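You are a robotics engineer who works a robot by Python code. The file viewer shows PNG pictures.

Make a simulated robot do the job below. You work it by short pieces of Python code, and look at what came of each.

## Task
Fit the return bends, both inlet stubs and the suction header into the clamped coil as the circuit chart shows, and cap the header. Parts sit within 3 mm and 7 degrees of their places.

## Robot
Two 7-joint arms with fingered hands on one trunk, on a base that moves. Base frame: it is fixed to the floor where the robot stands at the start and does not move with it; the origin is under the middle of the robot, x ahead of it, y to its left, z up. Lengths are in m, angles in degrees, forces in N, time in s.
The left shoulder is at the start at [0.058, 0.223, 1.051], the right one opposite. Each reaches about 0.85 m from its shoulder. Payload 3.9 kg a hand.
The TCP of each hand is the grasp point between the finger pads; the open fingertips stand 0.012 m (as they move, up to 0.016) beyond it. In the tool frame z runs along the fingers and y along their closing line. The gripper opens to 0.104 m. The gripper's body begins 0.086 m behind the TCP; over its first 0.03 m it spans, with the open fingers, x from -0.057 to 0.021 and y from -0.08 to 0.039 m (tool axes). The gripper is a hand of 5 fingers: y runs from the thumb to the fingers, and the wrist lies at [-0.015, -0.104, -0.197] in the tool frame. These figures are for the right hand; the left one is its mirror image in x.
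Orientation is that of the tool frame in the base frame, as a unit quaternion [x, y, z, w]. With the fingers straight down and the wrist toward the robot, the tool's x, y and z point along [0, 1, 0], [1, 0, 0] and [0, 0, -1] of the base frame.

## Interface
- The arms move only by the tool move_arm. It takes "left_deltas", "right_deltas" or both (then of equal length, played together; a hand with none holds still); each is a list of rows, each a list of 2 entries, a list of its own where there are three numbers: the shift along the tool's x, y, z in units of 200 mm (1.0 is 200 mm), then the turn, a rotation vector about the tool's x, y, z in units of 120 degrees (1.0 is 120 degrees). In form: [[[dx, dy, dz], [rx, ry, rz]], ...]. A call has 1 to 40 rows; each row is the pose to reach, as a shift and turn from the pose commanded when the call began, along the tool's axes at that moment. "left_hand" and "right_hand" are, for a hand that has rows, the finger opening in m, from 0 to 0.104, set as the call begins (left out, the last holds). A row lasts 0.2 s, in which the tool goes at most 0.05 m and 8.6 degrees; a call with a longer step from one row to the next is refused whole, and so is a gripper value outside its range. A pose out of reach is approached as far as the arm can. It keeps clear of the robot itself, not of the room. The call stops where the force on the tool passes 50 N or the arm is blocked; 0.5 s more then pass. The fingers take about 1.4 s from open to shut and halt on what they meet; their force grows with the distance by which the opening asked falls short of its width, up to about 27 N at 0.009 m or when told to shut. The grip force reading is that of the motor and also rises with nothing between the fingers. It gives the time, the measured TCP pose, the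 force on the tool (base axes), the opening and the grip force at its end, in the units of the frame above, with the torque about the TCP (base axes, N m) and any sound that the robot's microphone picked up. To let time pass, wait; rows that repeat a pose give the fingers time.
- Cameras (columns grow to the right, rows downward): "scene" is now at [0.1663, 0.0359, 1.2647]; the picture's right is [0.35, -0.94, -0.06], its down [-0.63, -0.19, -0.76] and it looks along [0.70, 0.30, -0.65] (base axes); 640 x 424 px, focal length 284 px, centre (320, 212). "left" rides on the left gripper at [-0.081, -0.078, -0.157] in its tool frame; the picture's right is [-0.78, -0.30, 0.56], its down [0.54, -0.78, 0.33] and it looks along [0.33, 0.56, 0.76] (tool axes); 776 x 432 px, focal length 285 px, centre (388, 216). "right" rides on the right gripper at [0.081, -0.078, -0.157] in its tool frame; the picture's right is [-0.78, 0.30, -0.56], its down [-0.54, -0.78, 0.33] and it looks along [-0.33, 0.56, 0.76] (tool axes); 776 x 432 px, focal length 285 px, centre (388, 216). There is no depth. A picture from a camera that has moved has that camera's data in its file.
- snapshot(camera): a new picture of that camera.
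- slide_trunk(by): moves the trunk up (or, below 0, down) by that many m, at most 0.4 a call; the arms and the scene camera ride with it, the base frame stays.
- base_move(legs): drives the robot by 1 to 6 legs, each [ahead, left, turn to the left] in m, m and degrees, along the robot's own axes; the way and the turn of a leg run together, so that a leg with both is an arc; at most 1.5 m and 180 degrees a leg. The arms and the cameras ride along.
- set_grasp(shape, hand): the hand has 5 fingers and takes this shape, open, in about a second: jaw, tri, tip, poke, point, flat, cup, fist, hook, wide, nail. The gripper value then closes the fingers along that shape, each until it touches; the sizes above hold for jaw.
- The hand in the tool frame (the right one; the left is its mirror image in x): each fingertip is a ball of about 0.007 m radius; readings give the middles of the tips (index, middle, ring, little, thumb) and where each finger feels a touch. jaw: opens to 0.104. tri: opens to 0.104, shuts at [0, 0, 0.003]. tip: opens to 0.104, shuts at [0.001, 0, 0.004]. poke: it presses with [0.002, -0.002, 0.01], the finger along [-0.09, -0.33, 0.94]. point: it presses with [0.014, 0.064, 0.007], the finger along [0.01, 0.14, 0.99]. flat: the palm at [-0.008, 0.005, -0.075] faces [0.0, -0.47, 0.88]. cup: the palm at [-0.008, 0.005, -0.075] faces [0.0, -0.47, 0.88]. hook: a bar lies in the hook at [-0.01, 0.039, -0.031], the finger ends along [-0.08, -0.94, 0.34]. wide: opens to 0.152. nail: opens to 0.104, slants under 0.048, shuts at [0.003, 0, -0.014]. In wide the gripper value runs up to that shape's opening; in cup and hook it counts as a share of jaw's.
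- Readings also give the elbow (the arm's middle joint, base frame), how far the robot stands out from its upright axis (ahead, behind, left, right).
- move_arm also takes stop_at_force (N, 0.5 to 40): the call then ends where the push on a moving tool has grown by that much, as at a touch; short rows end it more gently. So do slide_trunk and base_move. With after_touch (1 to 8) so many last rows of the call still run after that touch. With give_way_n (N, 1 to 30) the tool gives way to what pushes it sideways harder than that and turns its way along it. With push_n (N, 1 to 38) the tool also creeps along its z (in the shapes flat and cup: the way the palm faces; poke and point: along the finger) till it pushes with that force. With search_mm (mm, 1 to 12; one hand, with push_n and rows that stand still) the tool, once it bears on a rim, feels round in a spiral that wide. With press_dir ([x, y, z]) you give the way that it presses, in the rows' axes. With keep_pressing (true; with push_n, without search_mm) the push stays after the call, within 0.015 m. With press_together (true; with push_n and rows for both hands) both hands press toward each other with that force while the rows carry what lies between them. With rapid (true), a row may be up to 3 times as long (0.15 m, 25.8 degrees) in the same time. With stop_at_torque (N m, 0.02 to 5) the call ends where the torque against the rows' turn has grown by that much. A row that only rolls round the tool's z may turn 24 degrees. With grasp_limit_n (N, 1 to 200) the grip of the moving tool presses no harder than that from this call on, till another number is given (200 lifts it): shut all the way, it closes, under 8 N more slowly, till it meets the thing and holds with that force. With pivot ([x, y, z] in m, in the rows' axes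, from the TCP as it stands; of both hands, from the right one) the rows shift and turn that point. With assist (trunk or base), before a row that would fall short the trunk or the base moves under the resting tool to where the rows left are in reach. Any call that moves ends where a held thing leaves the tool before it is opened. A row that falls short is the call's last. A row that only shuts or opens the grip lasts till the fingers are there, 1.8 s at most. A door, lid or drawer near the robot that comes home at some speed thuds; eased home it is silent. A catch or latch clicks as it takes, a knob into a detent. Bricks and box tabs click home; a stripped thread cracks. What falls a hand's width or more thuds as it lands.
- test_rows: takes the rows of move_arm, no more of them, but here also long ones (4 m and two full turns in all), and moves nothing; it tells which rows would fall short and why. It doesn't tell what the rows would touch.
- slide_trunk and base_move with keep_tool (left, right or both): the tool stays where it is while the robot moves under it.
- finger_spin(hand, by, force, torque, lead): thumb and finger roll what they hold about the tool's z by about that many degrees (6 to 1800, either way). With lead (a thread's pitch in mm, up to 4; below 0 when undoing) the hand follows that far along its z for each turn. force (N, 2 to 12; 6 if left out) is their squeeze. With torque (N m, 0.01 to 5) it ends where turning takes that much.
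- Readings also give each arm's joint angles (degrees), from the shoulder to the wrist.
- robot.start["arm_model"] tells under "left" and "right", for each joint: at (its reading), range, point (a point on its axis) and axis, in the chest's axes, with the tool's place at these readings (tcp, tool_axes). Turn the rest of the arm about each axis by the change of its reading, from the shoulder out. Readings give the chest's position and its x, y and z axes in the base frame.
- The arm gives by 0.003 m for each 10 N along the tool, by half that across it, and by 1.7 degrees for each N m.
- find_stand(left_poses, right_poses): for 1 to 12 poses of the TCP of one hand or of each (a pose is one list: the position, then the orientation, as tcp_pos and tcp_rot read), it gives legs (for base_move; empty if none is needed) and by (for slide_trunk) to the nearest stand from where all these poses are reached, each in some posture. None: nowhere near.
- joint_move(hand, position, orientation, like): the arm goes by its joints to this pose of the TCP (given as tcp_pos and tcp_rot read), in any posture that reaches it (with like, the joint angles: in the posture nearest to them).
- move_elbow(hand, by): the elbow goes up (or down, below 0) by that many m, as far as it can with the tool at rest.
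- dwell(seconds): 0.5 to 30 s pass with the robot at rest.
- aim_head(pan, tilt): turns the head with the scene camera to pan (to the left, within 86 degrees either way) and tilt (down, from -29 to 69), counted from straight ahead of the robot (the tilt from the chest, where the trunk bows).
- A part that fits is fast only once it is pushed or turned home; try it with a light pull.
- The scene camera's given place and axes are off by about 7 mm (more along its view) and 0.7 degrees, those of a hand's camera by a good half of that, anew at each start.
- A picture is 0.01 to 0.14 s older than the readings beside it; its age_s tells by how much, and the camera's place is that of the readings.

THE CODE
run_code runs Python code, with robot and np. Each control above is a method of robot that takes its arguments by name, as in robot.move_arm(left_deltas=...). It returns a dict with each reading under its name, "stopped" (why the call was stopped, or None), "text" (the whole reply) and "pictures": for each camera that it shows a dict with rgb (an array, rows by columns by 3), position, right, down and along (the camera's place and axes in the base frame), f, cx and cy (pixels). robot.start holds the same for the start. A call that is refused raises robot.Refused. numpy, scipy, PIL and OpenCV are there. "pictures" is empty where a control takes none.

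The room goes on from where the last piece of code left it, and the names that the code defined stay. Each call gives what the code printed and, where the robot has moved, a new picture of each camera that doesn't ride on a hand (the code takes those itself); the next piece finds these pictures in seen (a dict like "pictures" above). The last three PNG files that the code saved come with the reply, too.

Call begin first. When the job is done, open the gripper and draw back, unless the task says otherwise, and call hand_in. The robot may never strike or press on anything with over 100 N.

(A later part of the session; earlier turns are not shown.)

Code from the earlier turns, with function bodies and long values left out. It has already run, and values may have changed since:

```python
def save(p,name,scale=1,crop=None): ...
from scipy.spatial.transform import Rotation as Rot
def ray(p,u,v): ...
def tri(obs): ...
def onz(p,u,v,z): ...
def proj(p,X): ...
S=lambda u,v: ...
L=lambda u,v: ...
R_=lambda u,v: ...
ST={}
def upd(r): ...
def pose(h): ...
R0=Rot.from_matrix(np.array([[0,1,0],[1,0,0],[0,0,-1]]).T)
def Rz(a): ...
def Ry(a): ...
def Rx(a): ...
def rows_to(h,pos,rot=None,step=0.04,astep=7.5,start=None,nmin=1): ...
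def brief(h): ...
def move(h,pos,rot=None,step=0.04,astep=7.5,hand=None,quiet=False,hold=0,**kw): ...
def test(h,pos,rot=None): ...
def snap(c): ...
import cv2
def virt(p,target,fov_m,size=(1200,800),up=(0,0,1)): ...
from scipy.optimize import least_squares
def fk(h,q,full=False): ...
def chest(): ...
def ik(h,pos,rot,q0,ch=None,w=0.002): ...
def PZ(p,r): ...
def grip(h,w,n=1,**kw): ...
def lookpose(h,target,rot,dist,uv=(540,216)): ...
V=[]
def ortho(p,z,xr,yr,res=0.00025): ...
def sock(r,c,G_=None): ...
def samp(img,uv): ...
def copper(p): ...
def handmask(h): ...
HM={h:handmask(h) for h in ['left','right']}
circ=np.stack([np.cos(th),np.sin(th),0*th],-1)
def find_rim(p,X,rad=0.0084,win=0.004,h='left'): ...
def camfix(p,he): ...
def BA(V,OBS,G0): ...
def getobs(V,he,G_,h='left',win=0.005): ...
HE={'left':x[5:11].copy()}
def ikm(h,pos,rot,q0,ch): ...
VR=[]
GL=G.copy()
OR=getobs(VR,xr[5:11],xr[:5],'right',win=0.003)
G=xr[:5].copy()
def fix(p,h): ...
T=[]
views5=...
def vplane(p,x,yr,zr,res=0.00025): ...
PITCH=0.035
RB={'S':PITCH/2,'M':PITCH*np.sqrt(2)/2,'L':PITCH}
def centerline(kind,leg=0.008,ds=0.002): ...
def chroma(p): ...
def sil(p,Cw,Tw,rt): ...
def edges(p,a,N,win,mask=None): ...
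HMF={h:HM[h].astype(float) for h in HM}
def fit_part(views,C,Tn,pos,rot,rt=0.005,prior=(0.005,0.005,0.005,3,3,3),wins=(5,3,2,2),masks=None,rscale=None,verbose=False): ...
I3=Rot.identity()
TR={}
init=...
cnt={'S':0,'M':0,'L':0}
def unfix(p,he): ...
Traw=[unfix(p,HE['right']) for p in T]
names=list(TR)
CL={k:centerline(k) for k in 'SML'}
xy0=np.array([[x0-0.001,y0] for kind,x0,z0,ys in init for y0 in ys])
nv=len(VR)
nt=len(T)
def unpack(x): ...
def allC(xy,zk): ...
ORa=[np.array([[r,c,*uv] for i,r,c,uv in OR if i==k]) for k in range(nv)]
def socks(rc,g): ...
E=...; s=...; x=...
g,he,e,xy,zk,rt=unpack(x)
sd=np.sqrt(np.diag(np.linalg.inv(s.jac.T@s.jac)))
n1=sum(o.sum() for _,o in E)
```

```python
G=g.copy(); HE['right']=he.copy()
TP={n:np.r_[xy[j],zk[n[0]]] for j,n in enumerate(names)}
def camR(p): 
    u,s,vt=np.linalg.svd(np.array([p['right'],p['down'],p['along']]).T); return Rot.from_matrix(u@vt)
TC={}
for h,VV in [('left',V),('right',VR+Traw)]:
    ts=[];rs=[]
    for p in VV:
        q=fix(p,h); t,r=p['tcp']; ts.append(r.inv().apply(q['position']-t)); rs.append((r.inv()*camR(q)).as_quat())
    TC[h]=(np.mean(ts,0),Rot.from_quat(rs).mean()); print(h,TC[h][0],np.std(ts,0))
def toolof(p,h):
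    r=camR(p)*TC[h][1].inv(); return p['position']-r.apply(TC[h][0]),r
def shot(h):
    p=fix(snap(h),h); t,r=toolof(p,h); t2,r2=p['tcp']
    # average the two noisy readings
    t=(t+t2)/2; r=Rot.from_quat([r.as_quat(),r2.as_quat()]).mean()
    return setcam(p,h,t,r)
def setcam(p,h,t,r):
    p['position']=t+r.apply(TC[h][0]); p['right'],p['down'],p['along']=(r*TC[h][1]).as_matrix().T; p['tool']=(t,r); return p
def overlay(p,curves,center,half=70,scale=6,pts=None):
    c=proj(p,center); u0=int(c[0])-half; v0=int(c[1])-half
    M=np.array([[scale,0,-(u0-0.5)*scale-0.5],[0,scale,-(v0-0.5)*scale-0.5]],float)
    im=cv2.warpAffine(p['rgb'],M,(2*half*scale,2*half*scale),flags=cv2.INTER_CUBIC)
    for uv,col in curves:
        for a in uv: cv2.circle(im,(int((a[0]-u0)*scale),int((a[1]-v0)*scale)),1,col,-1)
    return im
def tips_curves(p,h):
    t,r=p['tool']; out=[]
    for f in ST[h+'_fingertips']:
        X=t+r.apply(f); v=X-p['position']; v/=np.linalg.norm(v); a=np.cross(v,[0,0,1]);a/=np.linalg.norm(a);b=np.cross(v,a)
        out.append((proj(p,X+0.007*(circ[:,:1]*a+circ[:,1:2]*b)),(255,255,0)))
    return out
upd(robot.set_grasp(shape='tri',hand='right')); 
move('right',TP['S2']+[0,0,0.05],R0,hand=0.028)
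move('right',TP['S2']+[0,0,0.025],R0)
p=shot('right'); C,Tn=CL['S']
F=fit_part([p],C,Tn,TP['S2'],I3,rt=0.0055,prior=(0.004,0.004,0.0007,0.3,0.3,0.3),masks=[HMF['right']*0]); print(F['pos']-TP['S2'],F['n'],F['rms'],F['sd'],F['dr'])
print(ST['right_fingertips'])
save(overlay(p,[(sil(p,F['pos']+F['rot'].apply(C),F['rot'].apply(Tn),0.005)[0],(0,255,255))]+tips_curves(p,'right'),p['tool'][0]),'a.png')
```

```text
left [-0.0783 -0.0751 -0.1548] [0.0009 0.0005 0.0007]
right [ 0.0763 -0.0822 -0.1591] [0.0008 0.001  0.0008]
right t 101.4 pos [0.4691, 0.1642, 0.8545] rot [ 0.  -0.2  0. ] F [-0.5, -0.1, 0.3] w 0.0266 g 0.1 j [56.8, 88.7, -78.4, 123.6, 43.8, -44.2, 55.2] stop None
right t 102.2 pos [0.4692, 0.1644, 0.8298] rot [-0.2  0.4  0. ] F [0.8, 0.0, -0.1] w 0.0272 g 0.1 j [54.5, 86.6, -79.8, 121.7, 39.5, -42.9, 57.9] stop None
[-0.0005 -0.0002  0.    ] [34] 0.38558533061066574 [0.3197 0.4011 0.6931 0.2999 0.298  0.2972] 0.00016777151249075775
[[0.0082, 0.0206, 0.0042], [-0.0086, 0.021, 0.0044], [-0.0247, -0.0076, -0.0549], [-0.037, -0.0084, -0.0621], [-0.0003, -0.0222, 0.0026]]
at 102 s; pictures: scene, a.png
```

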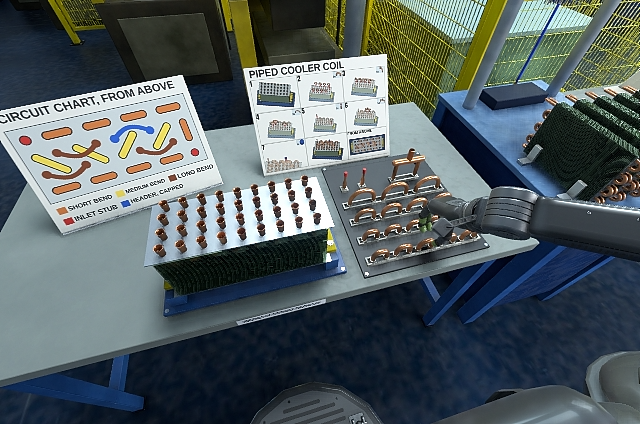

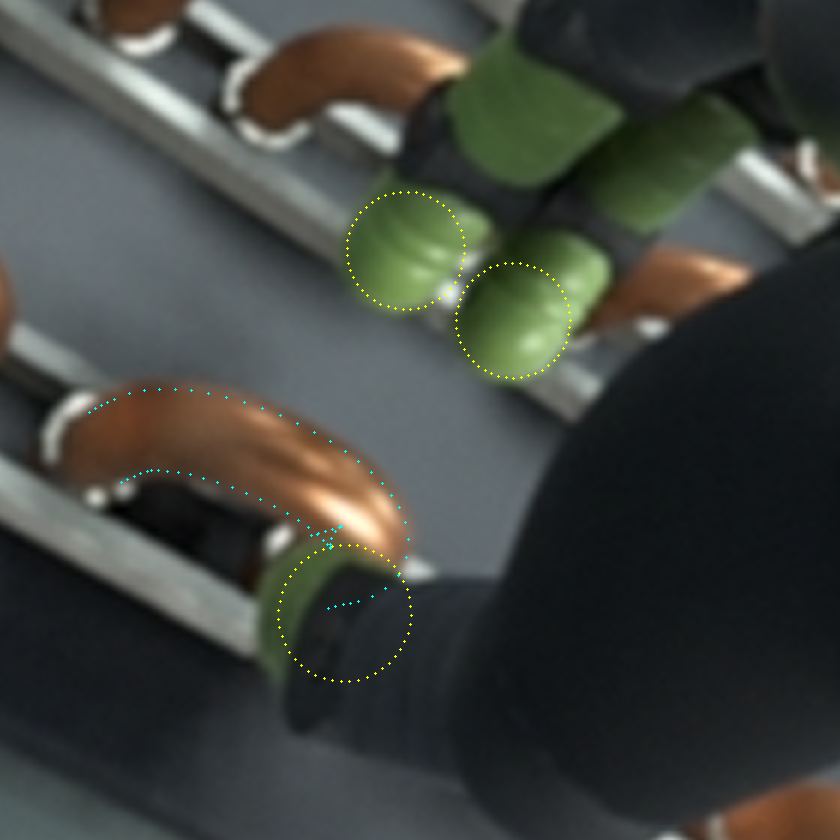

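```python
def rel(h,d,drot=None,step=0.04,astep=7.5,hand=None,hold=0,quiet=False,tool=None,nmin=1,**kw):
    t,r=pose(h) if tool is None else tool
    rows=rows_to(h,t+np.array(d),r if drot is None else drot*r,step,astep,start=(t,r),nmin=nmin); rows+=[rows[-1]]*hold
    a={h+'_deltas':rows}
    if hand is not None: a[h+'_hand']=hand
    r=upd(robot.move_arm(**a,**kw))
    if not quiet or r['stopped']: brief(h)
    return r
t,r=p['tool']
rel('right',F['pos']+[0.0003,0,0.0033]-t,R0*r.inv(),step=0.008)
r=grip('right',0.0,grasp_limit_n=15); print(r['text'])
p=shot('right')
F=fit_part([p],C,Tn,TP['S2'],I3,rt=0.0055,prior=(0.004,0.004,0.001,2,4,3),masks=[HMF['right']*0]); print(F['pos']-TP['S2'],F['rot'].as_rotvec(degrees=True),F['n'],F['rms'],F['sd'],F['dr'])
save(overlay(p,[(sil(p,F['pos']+F['rot'].apply(C),F['rot'].apply(Tn),0.005)[0],(0,255,255))]+tips_curves(p,'right'),p['tool'][0]),'a.png')
```

```text
right t 103.1 pos [0.4654, 0.1646, 0.8094] rot [ 0.2 -0.2  0.1] F [-0.9, 0.5, 1.3] w 0.0272 g 0.0 j [51.7, 85.4, -81.2, 120.3, 33.6, -40.1, 62.4] stop None
time_s: 104.5
left_tcp_pos: [0.4961, 0.9586, 1.2212]
left_tcp_rot: [0.706, 0.708, 0.001, 0.0]
left_force: [-0.6, 0.9, 0.2]
left_mean force: [-0.29, -0.01, -0.07]
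left_torque: [0.03, -0.01, -0.05]
left_gripper_width: 0.0172
left_grip_force: 0.0
left_shape: tip
left_fingertips: [[0.0004, 0.0167, 0.0036], [0.0091, -0.0037, -0.0472], [0.0249, -0.0079, -0.0556], [0.0368, -0.0081, -0.0625], [-0.0003, -0.0176, 0.0034]]
left_joint angles: [-28.2, 105.1, 67.4, 99.9, 95.3, -88.1, 23.8]
left_elbow: [0.16, 1.0739, 1.2551]
right_tcp_pos: [0.4658, 0.1645, 0.8096]
right_tcp_rot: [0.707, 0.707, 0.002, 0.0]
right_force: [1.1, 0.0, 0.0]
right_mean force: [-0.03, -0.04, 0.41]
right_torque: [-0.03, -0.05, 0.01]
right_gripper_width: 0.0071
right_grip_force: 15.0
right_shape: tri
right_fingertips: [[0.0087, 0.0092, 0.0041], [-0.0091, 0.01, 0.0044], [-0.0247, -0.0065, -0.0574], [-0.0361, -0.0081, -0.0655], [-0.0005, -0.0118, 0.0025]]
right_touch: [[0.008, 0.0042, 0.0051], [-0.0097, 0.0051, 0.0035], -, -, [0.0, -0.0069, 0.002]]
right_joint angles: [51.7, 85.4, -81.2, 120.3, 33.6, -40.1, 62.4]
right_elbow: [0.1395, -0.0071, 1.1439]
right joints allow a turn about the tool's z of: [130.0, -20.0]
trunk travel left (down, up): [-0.282, 0.109]
robot x, y, heading: [0.0812, 0.5418, 0.1]
stands out: [0.461, 0.376, 0.602, 0.615]
chest position: [0.0619, 0.5409, 1.1711]
chest axes: [[0.9991, 0.0024, -0.0418], [-0.0024, 1.0, 0.0], [0.0418, 0.0001, 0.9991]]
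head pan, tilt: [-14.9, 48.0]
[-0.0018 -0.0001 -0.0001] [ 0.3141 -2.8565  7.2817] [38] 0.6823929627368182 [0.5208 1.2784 0.9901 1.9957 1.8783 1.8762] -0.0002725822165175825
at 104 s; pictures: scene, a.png
```

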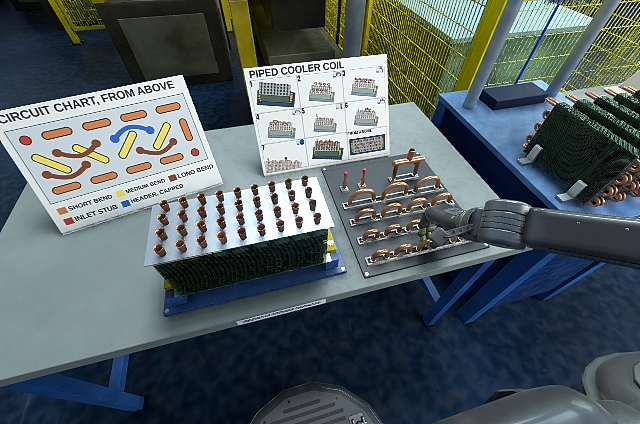

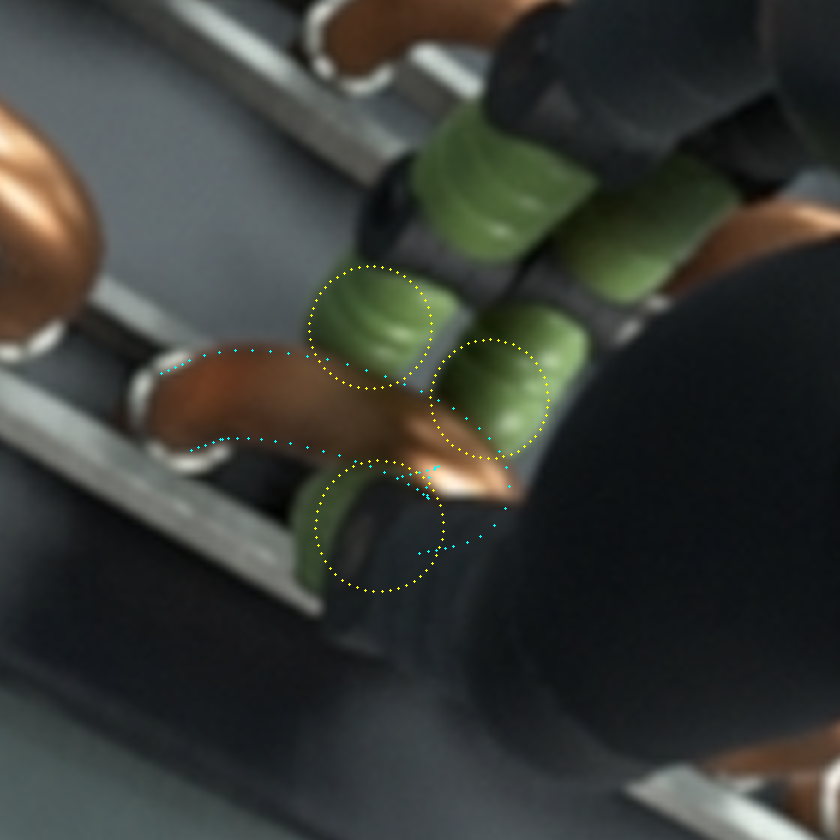

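```python
pg=p
rel('right',[0,0,0.03],step=0.008)
move('right',[0.47,0.25,1.07],R0)
def obspose(cam,target,base,uv):
    d=np.array([(uv[0]-388)/285.2,(uv[1]-216)/285.2,1]);d/=np.linalg.norm(d)
    a=(base*TC['left'][1]).apply(d); b=np.array(target)-cam; b/=np.linalg.norm(b)
    ax=np.cross(a,b); rot=Rot.from_rotvec(ax/np.linalg.norm(ax)*np.arccos(a@b))*base
    return np.array(cam)-rot.apply(TC['left'][0]),rot
for yaw,uv in [(-50,(400,70)),(-40,(450,80)),(-30,(500,90))]:
    t,r=obspose(np.array([0.39,0.80,1.05]),[0.55,0.62,1.01],Rz(yaw)*R0,uv)
    print(t,(r*R0.inv()).as_rotvec(degrees=True),'wrist',t+r.apply([0.015,-0.104,-0.197]),test('left',t,r))
```

```text
right t 105.8 pos [0.4667, 0.1668, 0.8399] rot [ 0.2 -0.2  0. ] F [0.1, -0.5, 1.1] w 0.0062 g 14.8 j [54.2, 87.7, -78.6, 123.1, 40.0, -43.1, 58.1] stop None
right t 107.7 pos [0.4707, 0.2517, 1.0694] rot [ 0.  -0.2  0. ] F [-0.3, 0.5, 0.3] w 0.0062 g 14.8 j [79.3, 75.6, -53.1, 132.1, 73.4, -88.4, 53.0] stop None
[0.5347 0.7508 0.9387] [ -9.6454 -22.1857 -49.605 ] wrist [0.4337 0.8928 1.0783] every row is in reach
left fingertips at the last pose, as now bent (base frame): [[0.547, 0.737, 0.942], [0.529, 0.773, 0.98], [0.536, 0.789, 0.987], [0.543, 0.798, 0.993], [0.527, 0.762, 0.929]]
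[0.5425 0.7544 0.948 ] [-14.9719 -26.9496 -41.2347] wrist [0.4213 0.9005 1.0656] every row is in reach
left fingertips at the last pose, as now bent (base frame): [[0.557, 0.743, 0.953], [0.533, 0.781, 0.986], [0.538, 0.799, 0.991], [0.544, 0.809, 0.995], [0.533, 0.763, 0.936]]
[0.5476 0.7615 0.953 ] [-20.5117 -30.272  -31.8502] wrist [0.4075 0.905  1.0512] every row is in reach
left fingertips at the last pose, as now bent (base frame): [[0.563, 0.753, 0.959], [0.534, 0.791, 0.987], [0.537, 0.81, 0.989], [0.541, 0.821, 0.992], [0.537, 0.767, 0.94]]
at 108 s; pictures: scene
```

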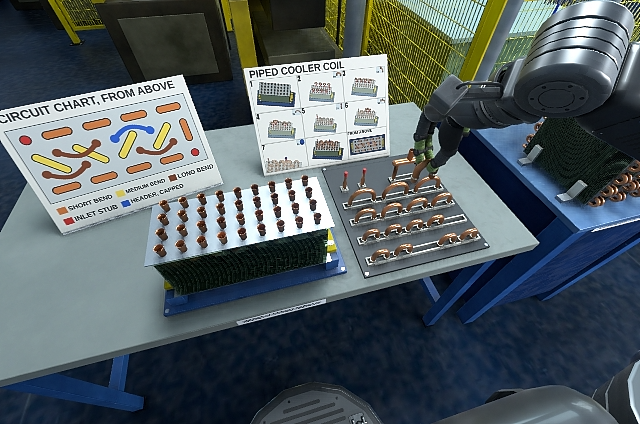

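```python
upd(robot.set_grasp(shape='fist',hand='left'))
tO,rO=obspose(np.array([0.40,0.84,1.05]),[0.55,0.62,1.01],Rz(-30)*R0,(500,75))
box=np.array([[a,b,c] for a in(-0.028,0.058) for b in(-0.052,0.041) for c in(-0.129,-0.012)])
print(tO,tO+rO.apply(box))
move('left',tO+[0,0.06,0.1],rO); move('left',tO,rO)
print(ST['left_elbow'])
tg=(sock(0,1)+sock(0,2))/2
move('right',[0.54,0.45,1.08],R0)
move('right',[0.55,0.65,1.05],R0)
pl=shot('left'); p=shot('right')
save(pl,'l.png',2); save(p,'r.png',2)
```

```text
[0.5463 0.7834 0.9445] [[0.4561 0.8526 1.0294]
 [0.488  0.7937 0.9335]
 [0.5221 0.8089 1.0782]
 [0.554  0.7499 0.9823]
 [0.512  0.9149 1.0097]
 [0.5439 0.856  0.9138]
 [0.578  0.8712 1.0585]
 [0.6098 0.8122 0.9626]]
left t 112.1 pos [0.5467, 0.843, 1.0443] rot [-24.1 -26.  -36.6] F [-0.5, -0.2, 0.5] w 0.0 g 0.1 j [-52.3, 94.7, 48.6, 107.1, 150.6, -28.5, -51.7] stop None
left t 113.0 pos [0.5478, 0.807, 0.984] rot [-24.  -26.  -36.6] F [-0.2, -0.2, -0.5] w 0.0 g 0.1 j [-67.7, 98.9, 52.7, 110.4, 165.1, -17.3, -70.1] stop None
[0.1661, 1.0856, 1.1811]
right t 115.4 pos [0.5415, 0.4519, 1.0788] rot [0. 0. 0.] F [-0.8, 0.9, -0.7] w 0.0068 g 15.1 j [92.5, 33.0, -67.7, 115.5, 62.0, -102.5, 73.3] stop None
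right t 117.1 pos [0.5503, 0.6489, 1.051] rot [-0.2  0.2 -0.2] F [0.5, -0.2, -0.2] w 0.0067 g 14.6 j [98.3, 1.1, -81.1, 90.9, 58.7, -97.7, 85.4] stop None
at 117 s; pictures: scene, l.png, r.png
```

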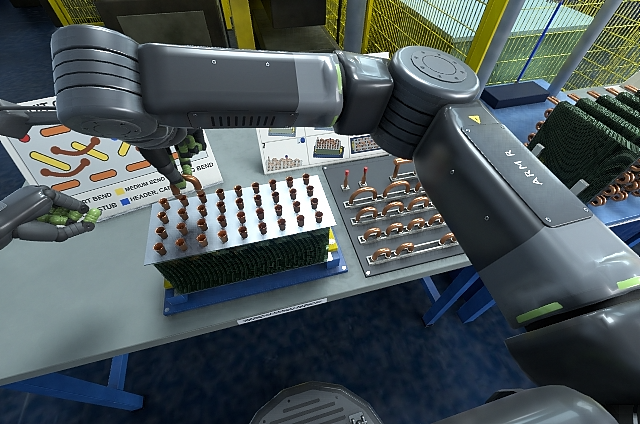

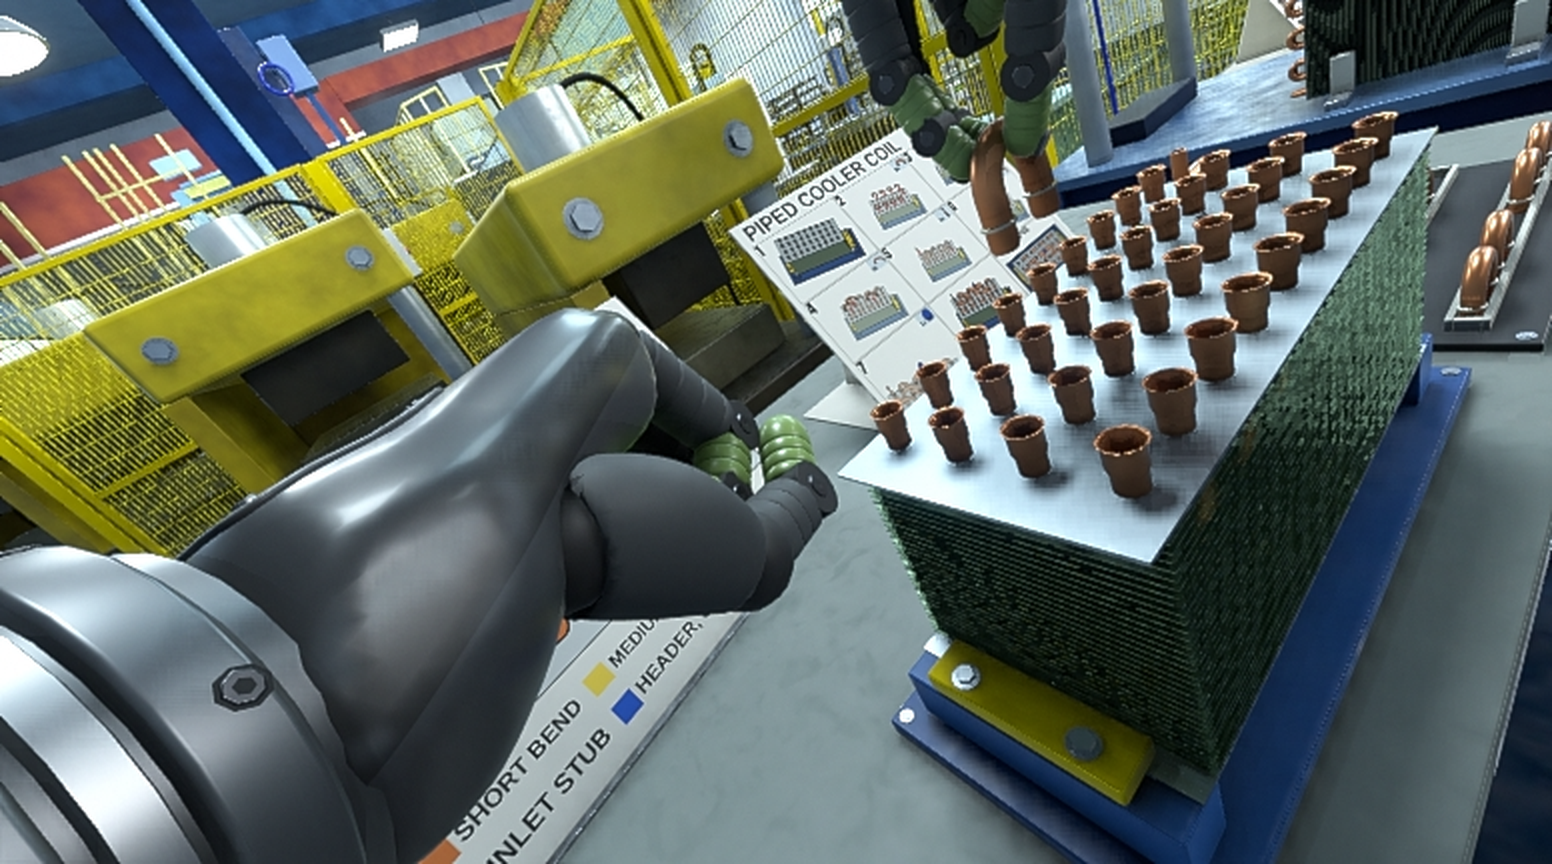

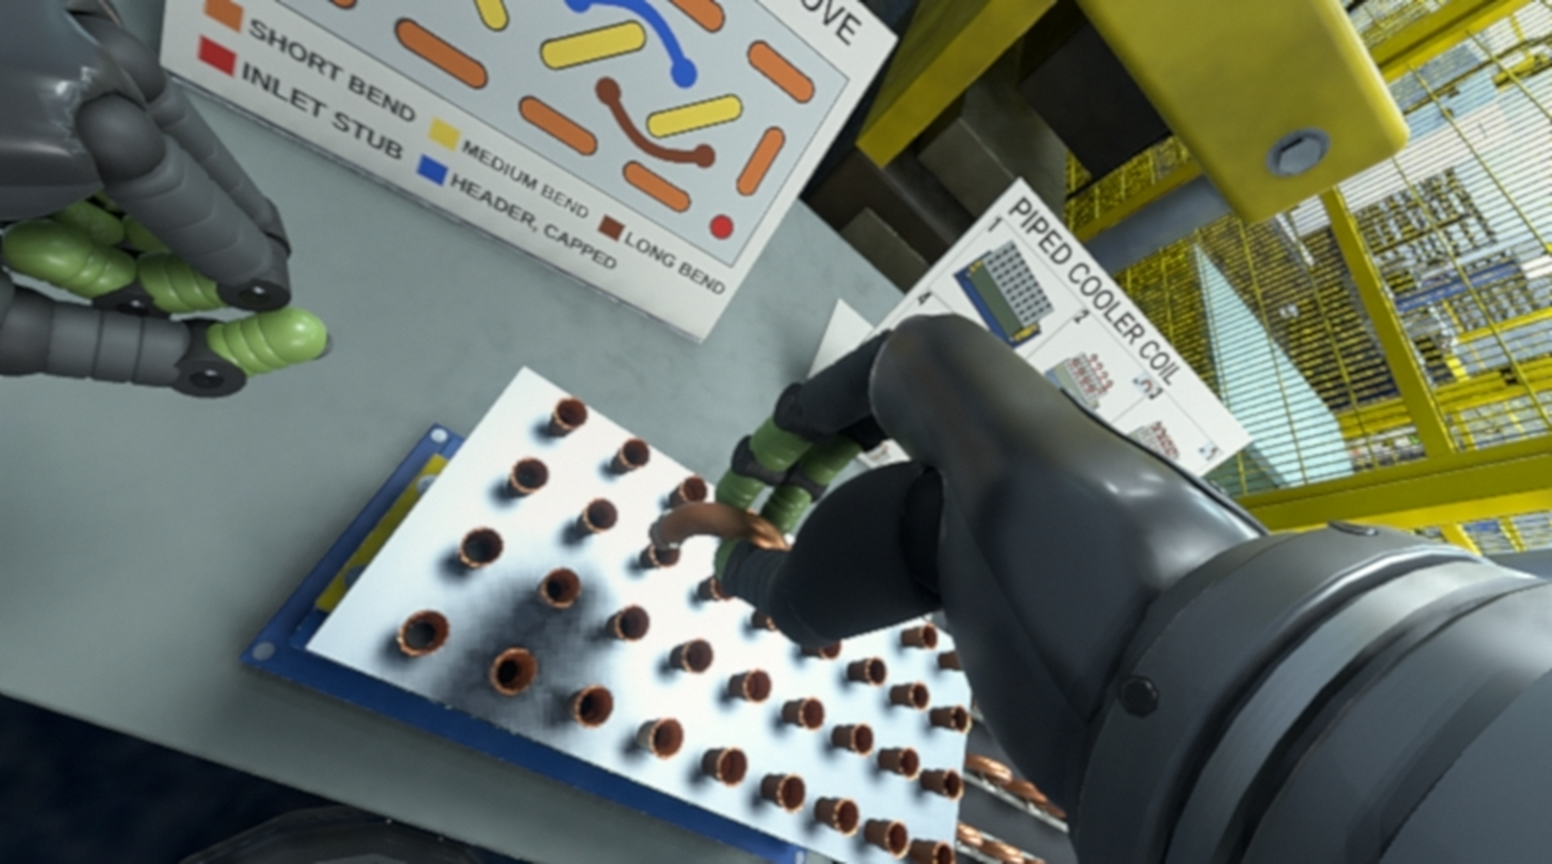

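```python
ALL=[(r,c) for r in range(4) for c in range(9)]
def register(p,h,free=ALL,near=None,rad=None,win=0.003,verbose=True):
    for w in (win,0.0015):
        oo=[]
        for rc in free:
            if near is not None and np.linalg.norm((sock(*rc)-near)[:2])>rad: continue
            o=find_rim(p,sock(*rc),rad=0.0082,win=w,h=h)
            if o and o[1]>12: oo.append((sock(*rc),o[0]))
        X=np.array([o[0] for o in oo]); U=np.array([o[1] for o in oo]); t,r=p['tool']
        q=dict(p)
        def f(e):
            setcam(q,h,t+e[:3],Rot.from_rotvec(e[3:])*r); return np.r_[(proj(q,X)-U).ravel()/0.4,e[:3]/0.0012,e[3:]/0.003]
        s=least_squares(f,np.zeros(6),loss='soft_l1',x_scale=0.001); e=s.x
        setcam(p,h,t+e[:3],Rot.from_rotvec(e[3:])*r)
        if verbose: print(' reg',h,len(oo),np.round(e[:3]*1000,1),np.round(np.degrees(e[3:]),2),'rms',round(0.4*np.sqrt(np.mean(s.fun[:-6]**2)),2))
    return p
def rim_curves(p,free=ALL,rad=0.0082): return [(proj(p,sock(*rc)+circ[::2]*rad),(0,255,0)) for rc in free]
register(p,'right'); register(pl,'left')
t,r=p['tool']; C,Tn=centerline('S',leg=0.022)
pos0=t+r.apply([0,-0.001,0.0035]); rot0=r*R0.inv()
F=fit_part([p,pl],C,Tn,pos0,rot0,rt=0.005,prior=(0.003,0.003,0.003,4,6,4),wins=(4,3,2,2)); print(F['pos']-t,F['rot'].as_rotvec(degrees=True),F['n'],F['rms'],F['sd'],F['dr'])
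ims=[]
for q,(e,ok) in zip([p,pl],F['E']):
    ims.append(overlay(q,[(sil(q,F['pos']+F['rot'].apply(C),F['rot'].apply(Tn),0.005)[0],(0,255,255)),(e[ok],(255,0,0))]+rim_curves(q),F['pos']-[0,0,0.03],half=64))
save(np.hstack(ims),'a.png')
```

```text
reg right 21 [-1.   0.3  0.1] [-0.2  -0.02  0.08] rms 0.28
 reg right 20 [-0.  0. -0.] [-0.03 -0.04  0.  ] rms 0.28
 reg left 35 [ 0.5 -0.1 -3.6] [-0.46 -0.16  0.07] rms 1.25
 reg left 34 [ 0.2  0.4 -1.1] [-0.1  -0.03 -0.1 ] rms 0.92
[ 0.0018 -0.0029 -0.0057] [4.1397 6.6464 3.6361] [20, 57] 0.5451141858971187 [0.2107 0.6469 0.2273 2.2172 0.9973 0.4204] 0.00014595634461418838
at 117 s; pictures: a.png
```

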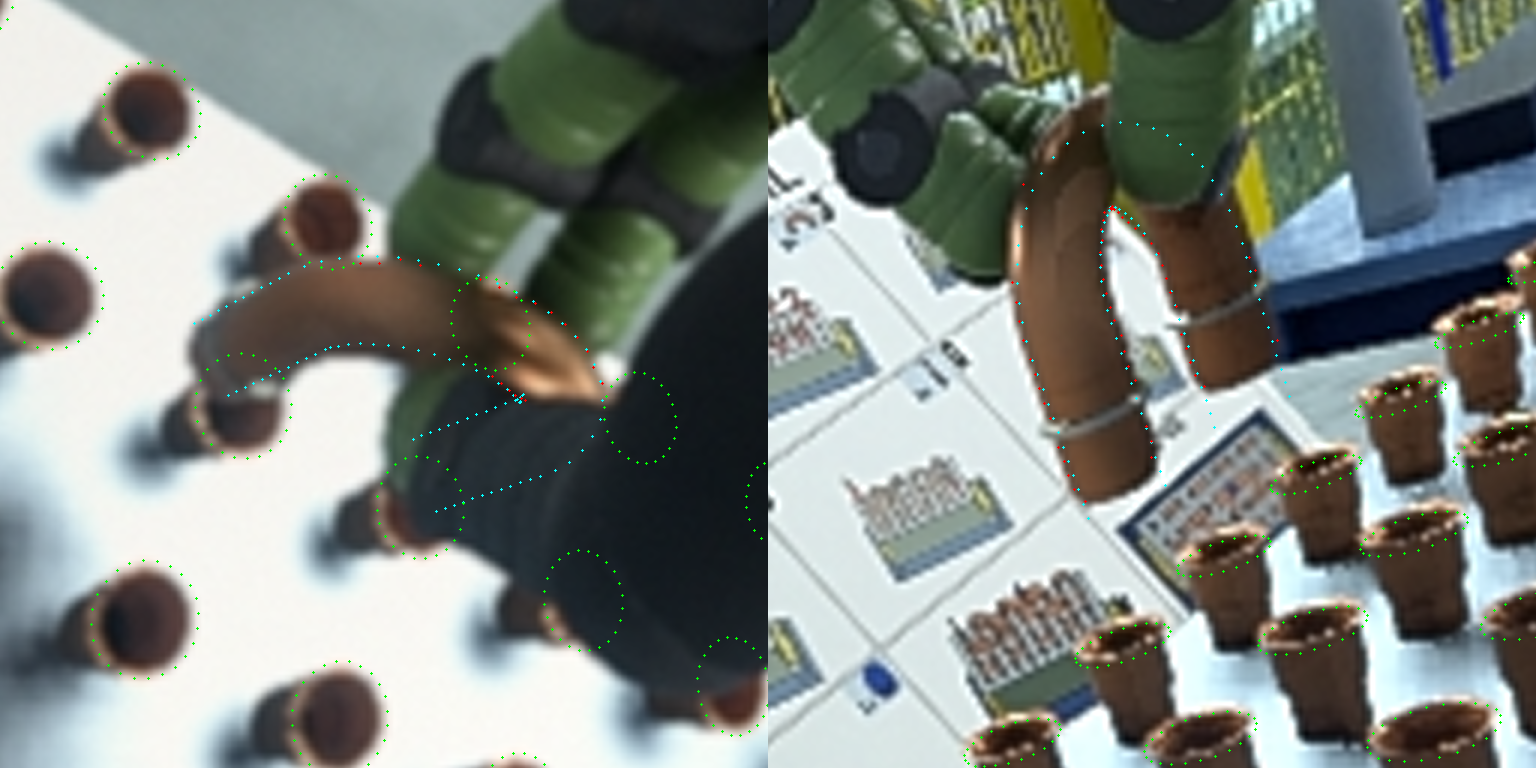

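```python
def vgrid(p,X,fov,size=700,tick=0.005):
    v=virt(p,X,fov,(size,size)); im=v['rgb'].copy(); s=size/fov
    for k in range(-20,21):
        y=int(size/2+k*tick*s); cv2.line(im,(0,y),(12 if k else 30,y),(255,0,0),1); cv2.line(im,(y,0),(y,12 if k else 30),(255,0,0),1)
    return im
a=vgrid(pl,sock(3,0),0.06); b=vgrid(pl,F['pos']-[0,0,0.02],0.08)
save(np.hstack([a,b]),'a.png')
for X in [sock(3,0),F['pos']]:
    d=X-pl['position']; print(np.linalg.norm(d),np.degrees(np.arcsin(-d[2]/np.linalg.norm(d))))
print(pl['position'])
print(tri([(pl,1156/2,563/2),(p,306/2,650/2)]),tri([(pl,838/2,475/2),(p,524/2,366/2)]))
```

```text
0.21347923701836508 35.103944658521485
0.2670101116763478 7.931887450229616
[0.4024 0.865  1.0823]
(array([0.4712, 0.7431, 0.9395]), array([0.0001, 0.0001])) (array([0.6115, 0.7437, 0.9399]), array([0.0006, 0.0006]))
at 117 s; pictures: a.png
```

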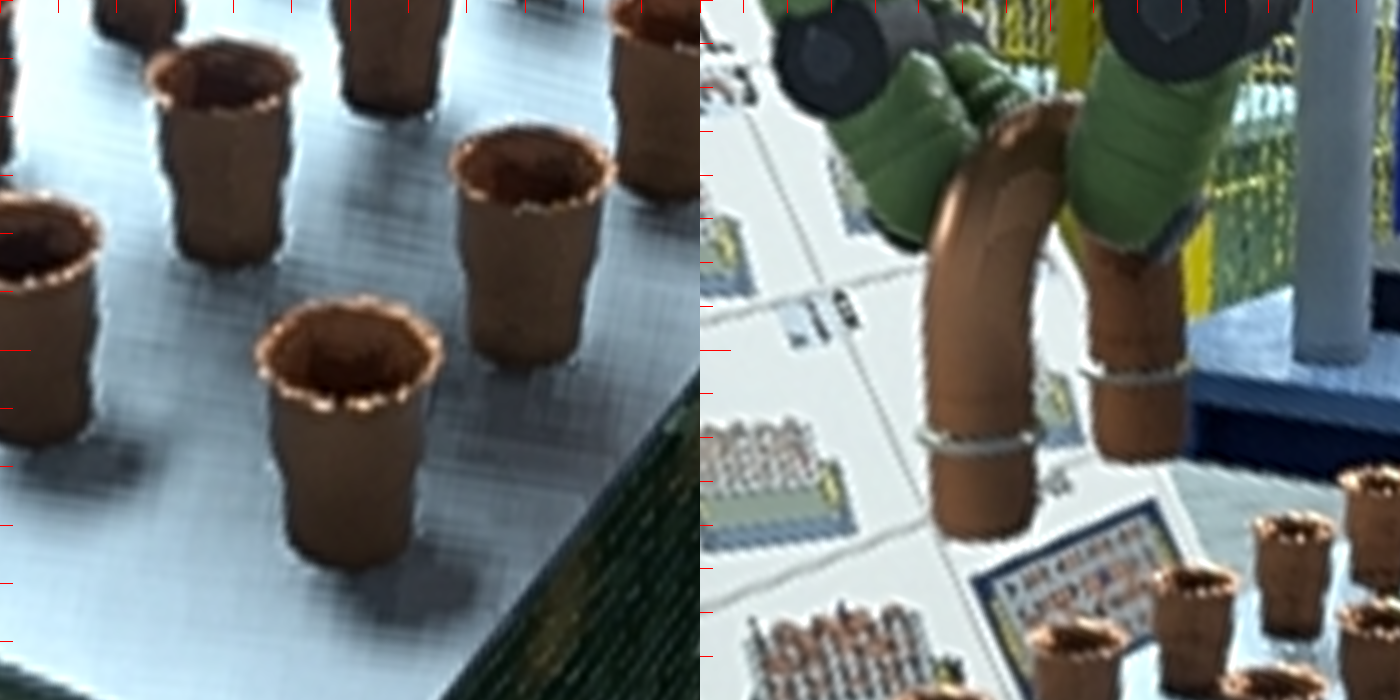

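```python
def rgbf(p):
    if 'f3' not in p: p['f3']=p['rgb'].astype(np.float32)
    return p['f3']
def samp3(p,uv):
    sh=uv.shape[:-1]; u=(uv.reshape(len(uv),-1,2)-0.5).astype(np.float32)
    return cv2.remap(rgbf(p),u[...,0],u[...,1],cv2.INTER_LINEAR,borderMode=cv2.BORDER_REPLICATE).reshape(*sh,3)
def edges2(p,a,N,win,mask=None,d=2.0):
    k=chroma(p); s=np.arange(-win-2,win+2.01,0.25); ii=np.arange(len(a))
    pr=samp(k,a[:,None]+N[:,None]*s[None,:,None]); g=pr[:,:-12]-pr[:,12:]; sc=s[6:-6]
    g2=g*(np.abs(sc)<=win)*(1-0.3*(sc/win)**2); j=g2.argmax(1); gm=g2[ii,j]; off=sc[j]
    s2=np.arange(-d,d+0.01,0.25); ok=np.ones(len(a),bool)
    for it in range(2):
        c=samp3(p,a[:,None]+N[:,None]*(off[:,None]+s2)[...,None]); ci=c[:,:2].mean(1); co=c[:,-2:].mean(1); dc=ci-co; n2=(dc**2).sum(1)
        al=np.clip(((c-co[:,None])*dc[:,None]).sum(-1)/(n2[:,None]+1e-6),0,1)
        off=off+np.clip(np.trapezoid(al,s2,axis=1)-d,-1.2,1.2)
    e=a+N*off[:,None]; kin=samp(k,e-N*2.2); kout=samp(k,e+N*2.0); H,W=k.shape
    ok=(gm>0.04)&(kin>0.085)&(kout<0.05)&(n2>25**2)&(np.abs(off)<win+0.3)&(e[:,0]>4)&(e[:,1]>4)&(e[:,0]<W-4)&(e[:,1]<H-4)
    if mask is not None: ok&=samp(mask,e)<0.5
    return e,ok
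def circ_pts(p,Cc,rad,ang):   # horizontal circles; returns image points and outward normals
    u=np.stack([np.cos(ang),np.sin(ang),0*ang],-1); tau=np.stack([-np.sin(ang),np.cos(ang),0*ang],-1)
    X=Cc+u*np.reshape(rad,(-1,1)); a=proj(p,X); tt=proj(p,X+tau*1e-4)-a; N=np.c_[tt[:,1],-tt[:,0]]; N/=np.linalg.norm(N,axis=1)[:,None]
    N*=np.sign(((a-proj(p,Cc+0*X))*N).sum(1))[:,None]; return a,N,X
SP=np.array([0.00785,0.0067,0.0056,0.020])  # rim r, cup r, tube r, height
def sock_model(p,rcs,sp=None):
    sp=SP if sp is None else sp
    zs=np.array([-0.0002,-0.002,-0.004,-0.006,-0.008,-0.010,-0.013,-0.016,-0.018,-sp[3]]); ri=np.array([0,1,1,1,1,1,2,2,2,2]); M=[]
    for rc in rcs:
        S_=sock(*rc); v=S_-p['position']; az=np.arctan2(v[1],v[0])
        cand=[(0,az+a) for a in np.linspace(-np.pi,np.pi,20,endpoint=False)]+[(k,az+s*np.pi/2) for k in(2,3,4,7,8) for s in(-1,1)]+[(9,az+np.pi+a) for a in(-0.8,-0.4,0,0.4,0.8)]
        k=np.array([c[0] for c in cand]); an=np.array([c[1] for c in cand])
        X=S_+np.c_[sp[ri[k]]*np.cos(an),sp[ri[k]]*np.sin(an),zs[k]]; d=X-p['position']
        Y=X[:,None]+d[:,None]*((S_[2]+zs[None]-X[:,2:3])/d[:,2:3])[...,None]
        ins=(np.linalg.norm(Y[...,:2]-S_[:2],axis=-1)<sp[ri][None]+0.0003)&(ri[None]!=ri[k][:,None])
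        for kk,a_,i_ in zip(k,an,ins.any(1)):
            if not i_: M.append([rc[0],rc[1],ri[kk],zs[kk] if kk<9 else 1,a_])
    return np.array(M)
def sock_proj(p,M,g=None,sp=None):
    sp=SP if sp is None else sp; g=G if g is None else g
    Cc=socks(M,g); Cc[:,2]+=np.where(M[:,3]>0,-sp[3],M[:,3]); return circ_pts(p,Cc,sp[M[:,2].astype(int)],M[:,4])[:2]
# recalibrate the left mount against the grid with outlines
LV=V+[unfix(pl,HE['left'])] if False else V
x=np.r_[HE['left'],np.zeros(6*len(LV)),SP,G[:3]]
for win in (3,2):
    Ms=[];E=[]
    for i,q in enumerate(LV):
        qq=camfix(camfix(q,x[:6]),x[6+6*i:12+6*i]); gg=np.r_[GL[:3] if win==3 else x[-3:],G[3:]]
        M=sock_model(qq,ALL); a,N=sock_proj(qq,M,gg,x[-7:-3]); e,ok=edges2(q,a,N,win,HMF['left']); Ms.append(M[ok]);E.append(e[ok])
    def f(x):
        res=[]
        for i,q in enumerate(LV):
            qq=camfix(camfix(q,x[:6]),x[6+6*i:12+6*i]); a,N=sock_proj(qq,Ms[i],np.r_[x[-3:],G[3:]],x[-7:-3]); res.append(((E[i]-a)*N).sum(1)/0.6)
        e=x[6:-7].reshape(-1,6)
        return np.r_[np.concatenate(res),x[:3]/0.003,x[3:6]/0.006,(e[:,:3]/0.0006).ravel(),(e[:,3:]/0.0015).ravel()]
    s=least_squares(f,x,loss='soft_l1',x_scale='jac',max_nfev=12); x=s.x
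    print([len(e) for e in E],x[:3]*1000,np.degrees(x[3:6]),x[-7:-3]*1000,x[-3:],0.6*np.sqrt(np.mean(s.fun[:sum(map(len,E))]**2)))
xl=x.copy()
```

```text
[316, 378, 406, 358, 393, 194, 587, 363, 376, 467] [-1.8342  1.5702  2.8123] [ 0.0429 -0.2875 -0.5687] [ 7.2244  6.4663  5.0826 19.5013] [0.5426 0.5745 0.9642] 0.5285199230386024
[320, 387, 400, 352, 372, 195, 568, 405, 383, 460] [-1.5661  1.5936  2.7896] [ 0.0518 -0.2741 -0.5852] [ 7.2554  6.565   5.0771 19.8997] [0.5426 0.5742 0.9641] 0.45291620521741954
at 117 s; pictures: none, as the robot has not moved
```

```python
HE['left']=xl[:6].copy(); SP=xl[-7:-3].copy(); OFFL=G[:3]-xl[-3:]
ts=[];rs=[]
for q0 in V:
    q=fix(q0,'left'); t,r=q0['tcp']; ts.append(r.inv().apply(q['position']-t)); rs.append((r.inv()*camR(q)).as_quat())
TC['left']=(np.mean(ts,0),Rot.from_quat(rs).mean())
OFF={'left':OFFL,'right':np.zeros(3)}
def shot(h):
    p=fix(snap(h),h); t,r=toolof(p,h); t2,r2=p['tcp']
    t=(t+t2)/2; r=Rot.from_quat([r.as_quat(),r2.as_quat()]).mean(); p['read']=(t,r); p['h']=h
    return setcam(p,h,t+OFF[h],r)
USED=set()
def register(p,wins=(3,2),verbose=True,near=None,rad=0.16):
    h=p['h']; t,r=p['tool']; e=np.zeros(6); q=dict(p)
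    rcs=[rc for rc in ALL if (near is None or np.linalg.norm((sock(*rc)-near)[:2])<rad)]
    for win in wins:
        M=sock_model(q,rcs)
        M=M[[not((int(m[0]),int(m[1])) in USED and m[2]==0) for m in M]]
        a,N=sock_proj(q,M); E,ok=edges2(p,a,N,win,HMF[h]); M=M[ok];E=E[ok]
        def f(e):
            setcam(q,h,t+e[:3],Rot.from_rotvec(e[3:6])*r); a,N=sock_proj(q,M); return np.r_[(((E-a)*N).sum(1)-e[6])/0.5,e[:3]/0.0012,e[3:6]/0.003,e[6]/0.3]
        s=least_squares(f,np.r_[e[:6],0],loss='soft_l1',x_scale=[.001]*6+[1]); e=s.x; f(e)
    setcam(p,h,t+e[:3],Rot.from_rotvec(e[3:6])*r); p['regE']=E
    if verbose: print(' reg',h,len(E),np.round(e[:3]*1000,1),np.round(np.degrees(e[3:6]),2),'bias',round(e[6],2),'rms',round(0.5*np.sqrt(np.mean(s.fun[:-7]**2)),2))
    return p
RT=0.0054; LEG={'S':0.0225,'M':0.0225,'L':0.0225}
def bend_pts(p,kind,t,r,rt,leg,sel=None):
    R=RB[kind]; C,Tn=CLH[kind]
    a,N,nn=sil(p,t+r.apply(C),r.apply(Tn),rt)
    A=[a];NN=[N]
    cam=r.inv().apply(p['position']-t)
    pp=dict(position=cam,right=r.inv().apply(p['right']),down=r.inv().apply(p['down']),along=r.inv().apply(p['along']),f=p['f'],cx=p['cx'],cy=p['cy'])
    for sg in(-1,1):
        c=np.array([0,sg*R,-R-leg]); v=cam-c; az=np.arctan2(v[1],v[0])+(0 if v[2]>0 else np.pi)
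        a2,N2,_=circ_pts(pp,c,np.full(7,rt),az+np.linspace(-0.7,0.7,7))
        dn=proj(pp,c-[0,0,0.001])-proj(pp,c); N2=N2*np.sign(N2@dn)[:,None]; A.append(a2);NN.append(N2)
    return np.concatenate(A),np.concatenate(NN),np.r_[nn,np.ones(14)]
CLH={k:centerline(k,leg=0.020,ds=0.0015) for k in 'SML'}
def seg_d(o,D,A,B):
    # distance of the rays o+D*s (0..1) to segment AB
    s=np.linspace(0.6,1,25); X=o+D[:,None]*s[None,:,None]; ab=B-A; u=np.clip((X-A)@ab/(ab@ab),0,1)
    return np.linalg.norm(X-(A+u[...,None]*ab),axis=-1).min(1)
def vis_mask(p,kind,t,r,tool,a):
    R=RB[kind]; C,Tn=CLH[kind]; n=len(C)
    Cl=np.r_[C,C,np.tile([0,-R,-R-0.022],(7,1)),np.tile([0,R,-R-0.022],(7,1))]; Cw=t+r.apply(Cl)
    dist=np.linalg.norm(Cw-p['position'],axis=1); D=np.array([ray(p,*uv)[1] for uv in a])*dist[:,None]
    ok=np.ones(len(a),bool); tt,rr=tool; ft=np.array(ST['right_fingertips'])
    for f,dv,rad in [(ft[4],[0,-0.012,-0.035],0.0105),(ft[0],[0,0.012,-0.012],0.0085),(ft[1],[0,0.012,-0.012],0.0085)]:
        ok&=seg_d(p['position'],D,tt+rr.apply(f),tt+rr.apply(f+np.array(dv)))>rad
    # self overlap
    uvC=proj(p,Cw[:n]); rp=RT*p['f']/((Cw[:n]-p['position'])@p['along'])
    far=np.linalg.norm(Cl[:,None]-C[None],axis=-1)>0.014
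    ok&=~((np.linalg.norm(a[:,None]-uvC[None],axis=-1)<rp[None]+1.5)&far).any(1)
    if p['h']=='right':
        ok&=Cl[:,2]>-R-0.008
        ok&=samp(THUMB,a)<0.5
    else:
        ok&=np.abs(Cl[:,2]+R+LEG[kind]-0.010)>0.002
    return ok
THUMB=np.zeros((432,776),np.uint8); cv2.fillPoly(THUMB,[np.array([[395,268],[410,245],[450,220],[776,200],[776,432],[400,432],[370,300],[372,272]],np.int32)],1); THUMB=THUMB.astype(float)
def fit_bend(views,kind,pos,rot,tool,prior=(0.003,0.003,0.003,5,6,4),wins=(5,3,2,1.5),legsd=0.0003):
    x=np.zeros(7+len(views)); pri=np.r_[prior[:3],np.radians(prior[3:]),legsd,[0.0004]*len(views)]
    def P_(x): return pos+x[:3],Rot.from_rotvec(x[3:6])*rot
    for win in wins:
        t,r=P_(x); E=[]
        for i,p in enumerate(views):
            a,N,nn=bend_pts(p,kind,t,r,RT+x[7+i],LEG[kind]+x[6]); e,ok=edges2(p,a,N,win); vm=vis_mask(p,kind,t,r,tool,a)&(nn>0.3); E.append((e,ok&vm))
        def f(x):
            t,r=P_(x); res=[]
            for i,(p,(e,ok)) in enumerate(zip(views,E)):
                a,N,_=bend_pts(p,kind,t,r,RT+x[7+i],LEG[kind]+x[6]); res.append((((e-a)*N).sum(1))[ok]/0.5)
            return np.r_[np.concatenate(res),x/pri]
        s=least_squares(f,x,loss='soft_l1',x_scale=pri); x=s.x
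    t,r=P_(x); sd=np.sqrt(np.diag(np.linalg.inv(s.jac.T@s.jac)))
    return dict(kind=kind,pos=t,rot=r,leg=LEG[kind]+x[6],dr=x[7:],n=[int(ok.sum()) for e,ok in E],rms=0.5*np.sqrt(np.mean(s.fun[:-len(x)]**2)),sd=np.r_[sd[:3]*1000,np.degrees(sd[3:6])],E=E)
def show(views,F,name='a.png',half=56,scale=6):
    ims=[]
    for q,(e,ok) in zip(views,F['E']):
        a=bend_pts(q,F['kind'],F['pos'],F['rot'],RT,F['leg'])[0]
        ims.append(overlay(q,[(a,(0,255,255)),(e[ok],(255,0,0))]+rim_curves(q,rad=0.0076),F['pos']-[0,0,0.028],half=half,scale=scale))
    save(np.hstack(ims),name)
p=shot('right'); pl=shot('left'); register(p); register(pl)
t,r=p['tool']
F=fit_bend([p,pl],'S',t+r.apply([0,-0.001,0.0035]),r*R0.inv(),p['tool'],legsd=0.003)
print(F['pos']-t,F['rot'].as_rotvec(degrees=True),F['leg'],F['n'],F['rms'],F['sd'],F['dr']); show([p,pl],F)
```

```text
reg right 350 [-0.7  0.1 -0.1] [-0.21 -0.05  0.05] bias -0.25 rms 0.47
 reg left 660 [ 1.1 -0.6  1.1] [ 0.24  0.15 -0.  ] bias 0.2 rms 0.63
[-0.0006 -0.0009 -0.0033] [0.1099 3.1847 3.8139] 0.02027323707124547 [7, 75] 0.4032618407893197 [0.3192 0.4984 0.2721 0.3796 0.5456 0.2692] [-0.      0.0004]
at 117 s; pictures: a.png
```

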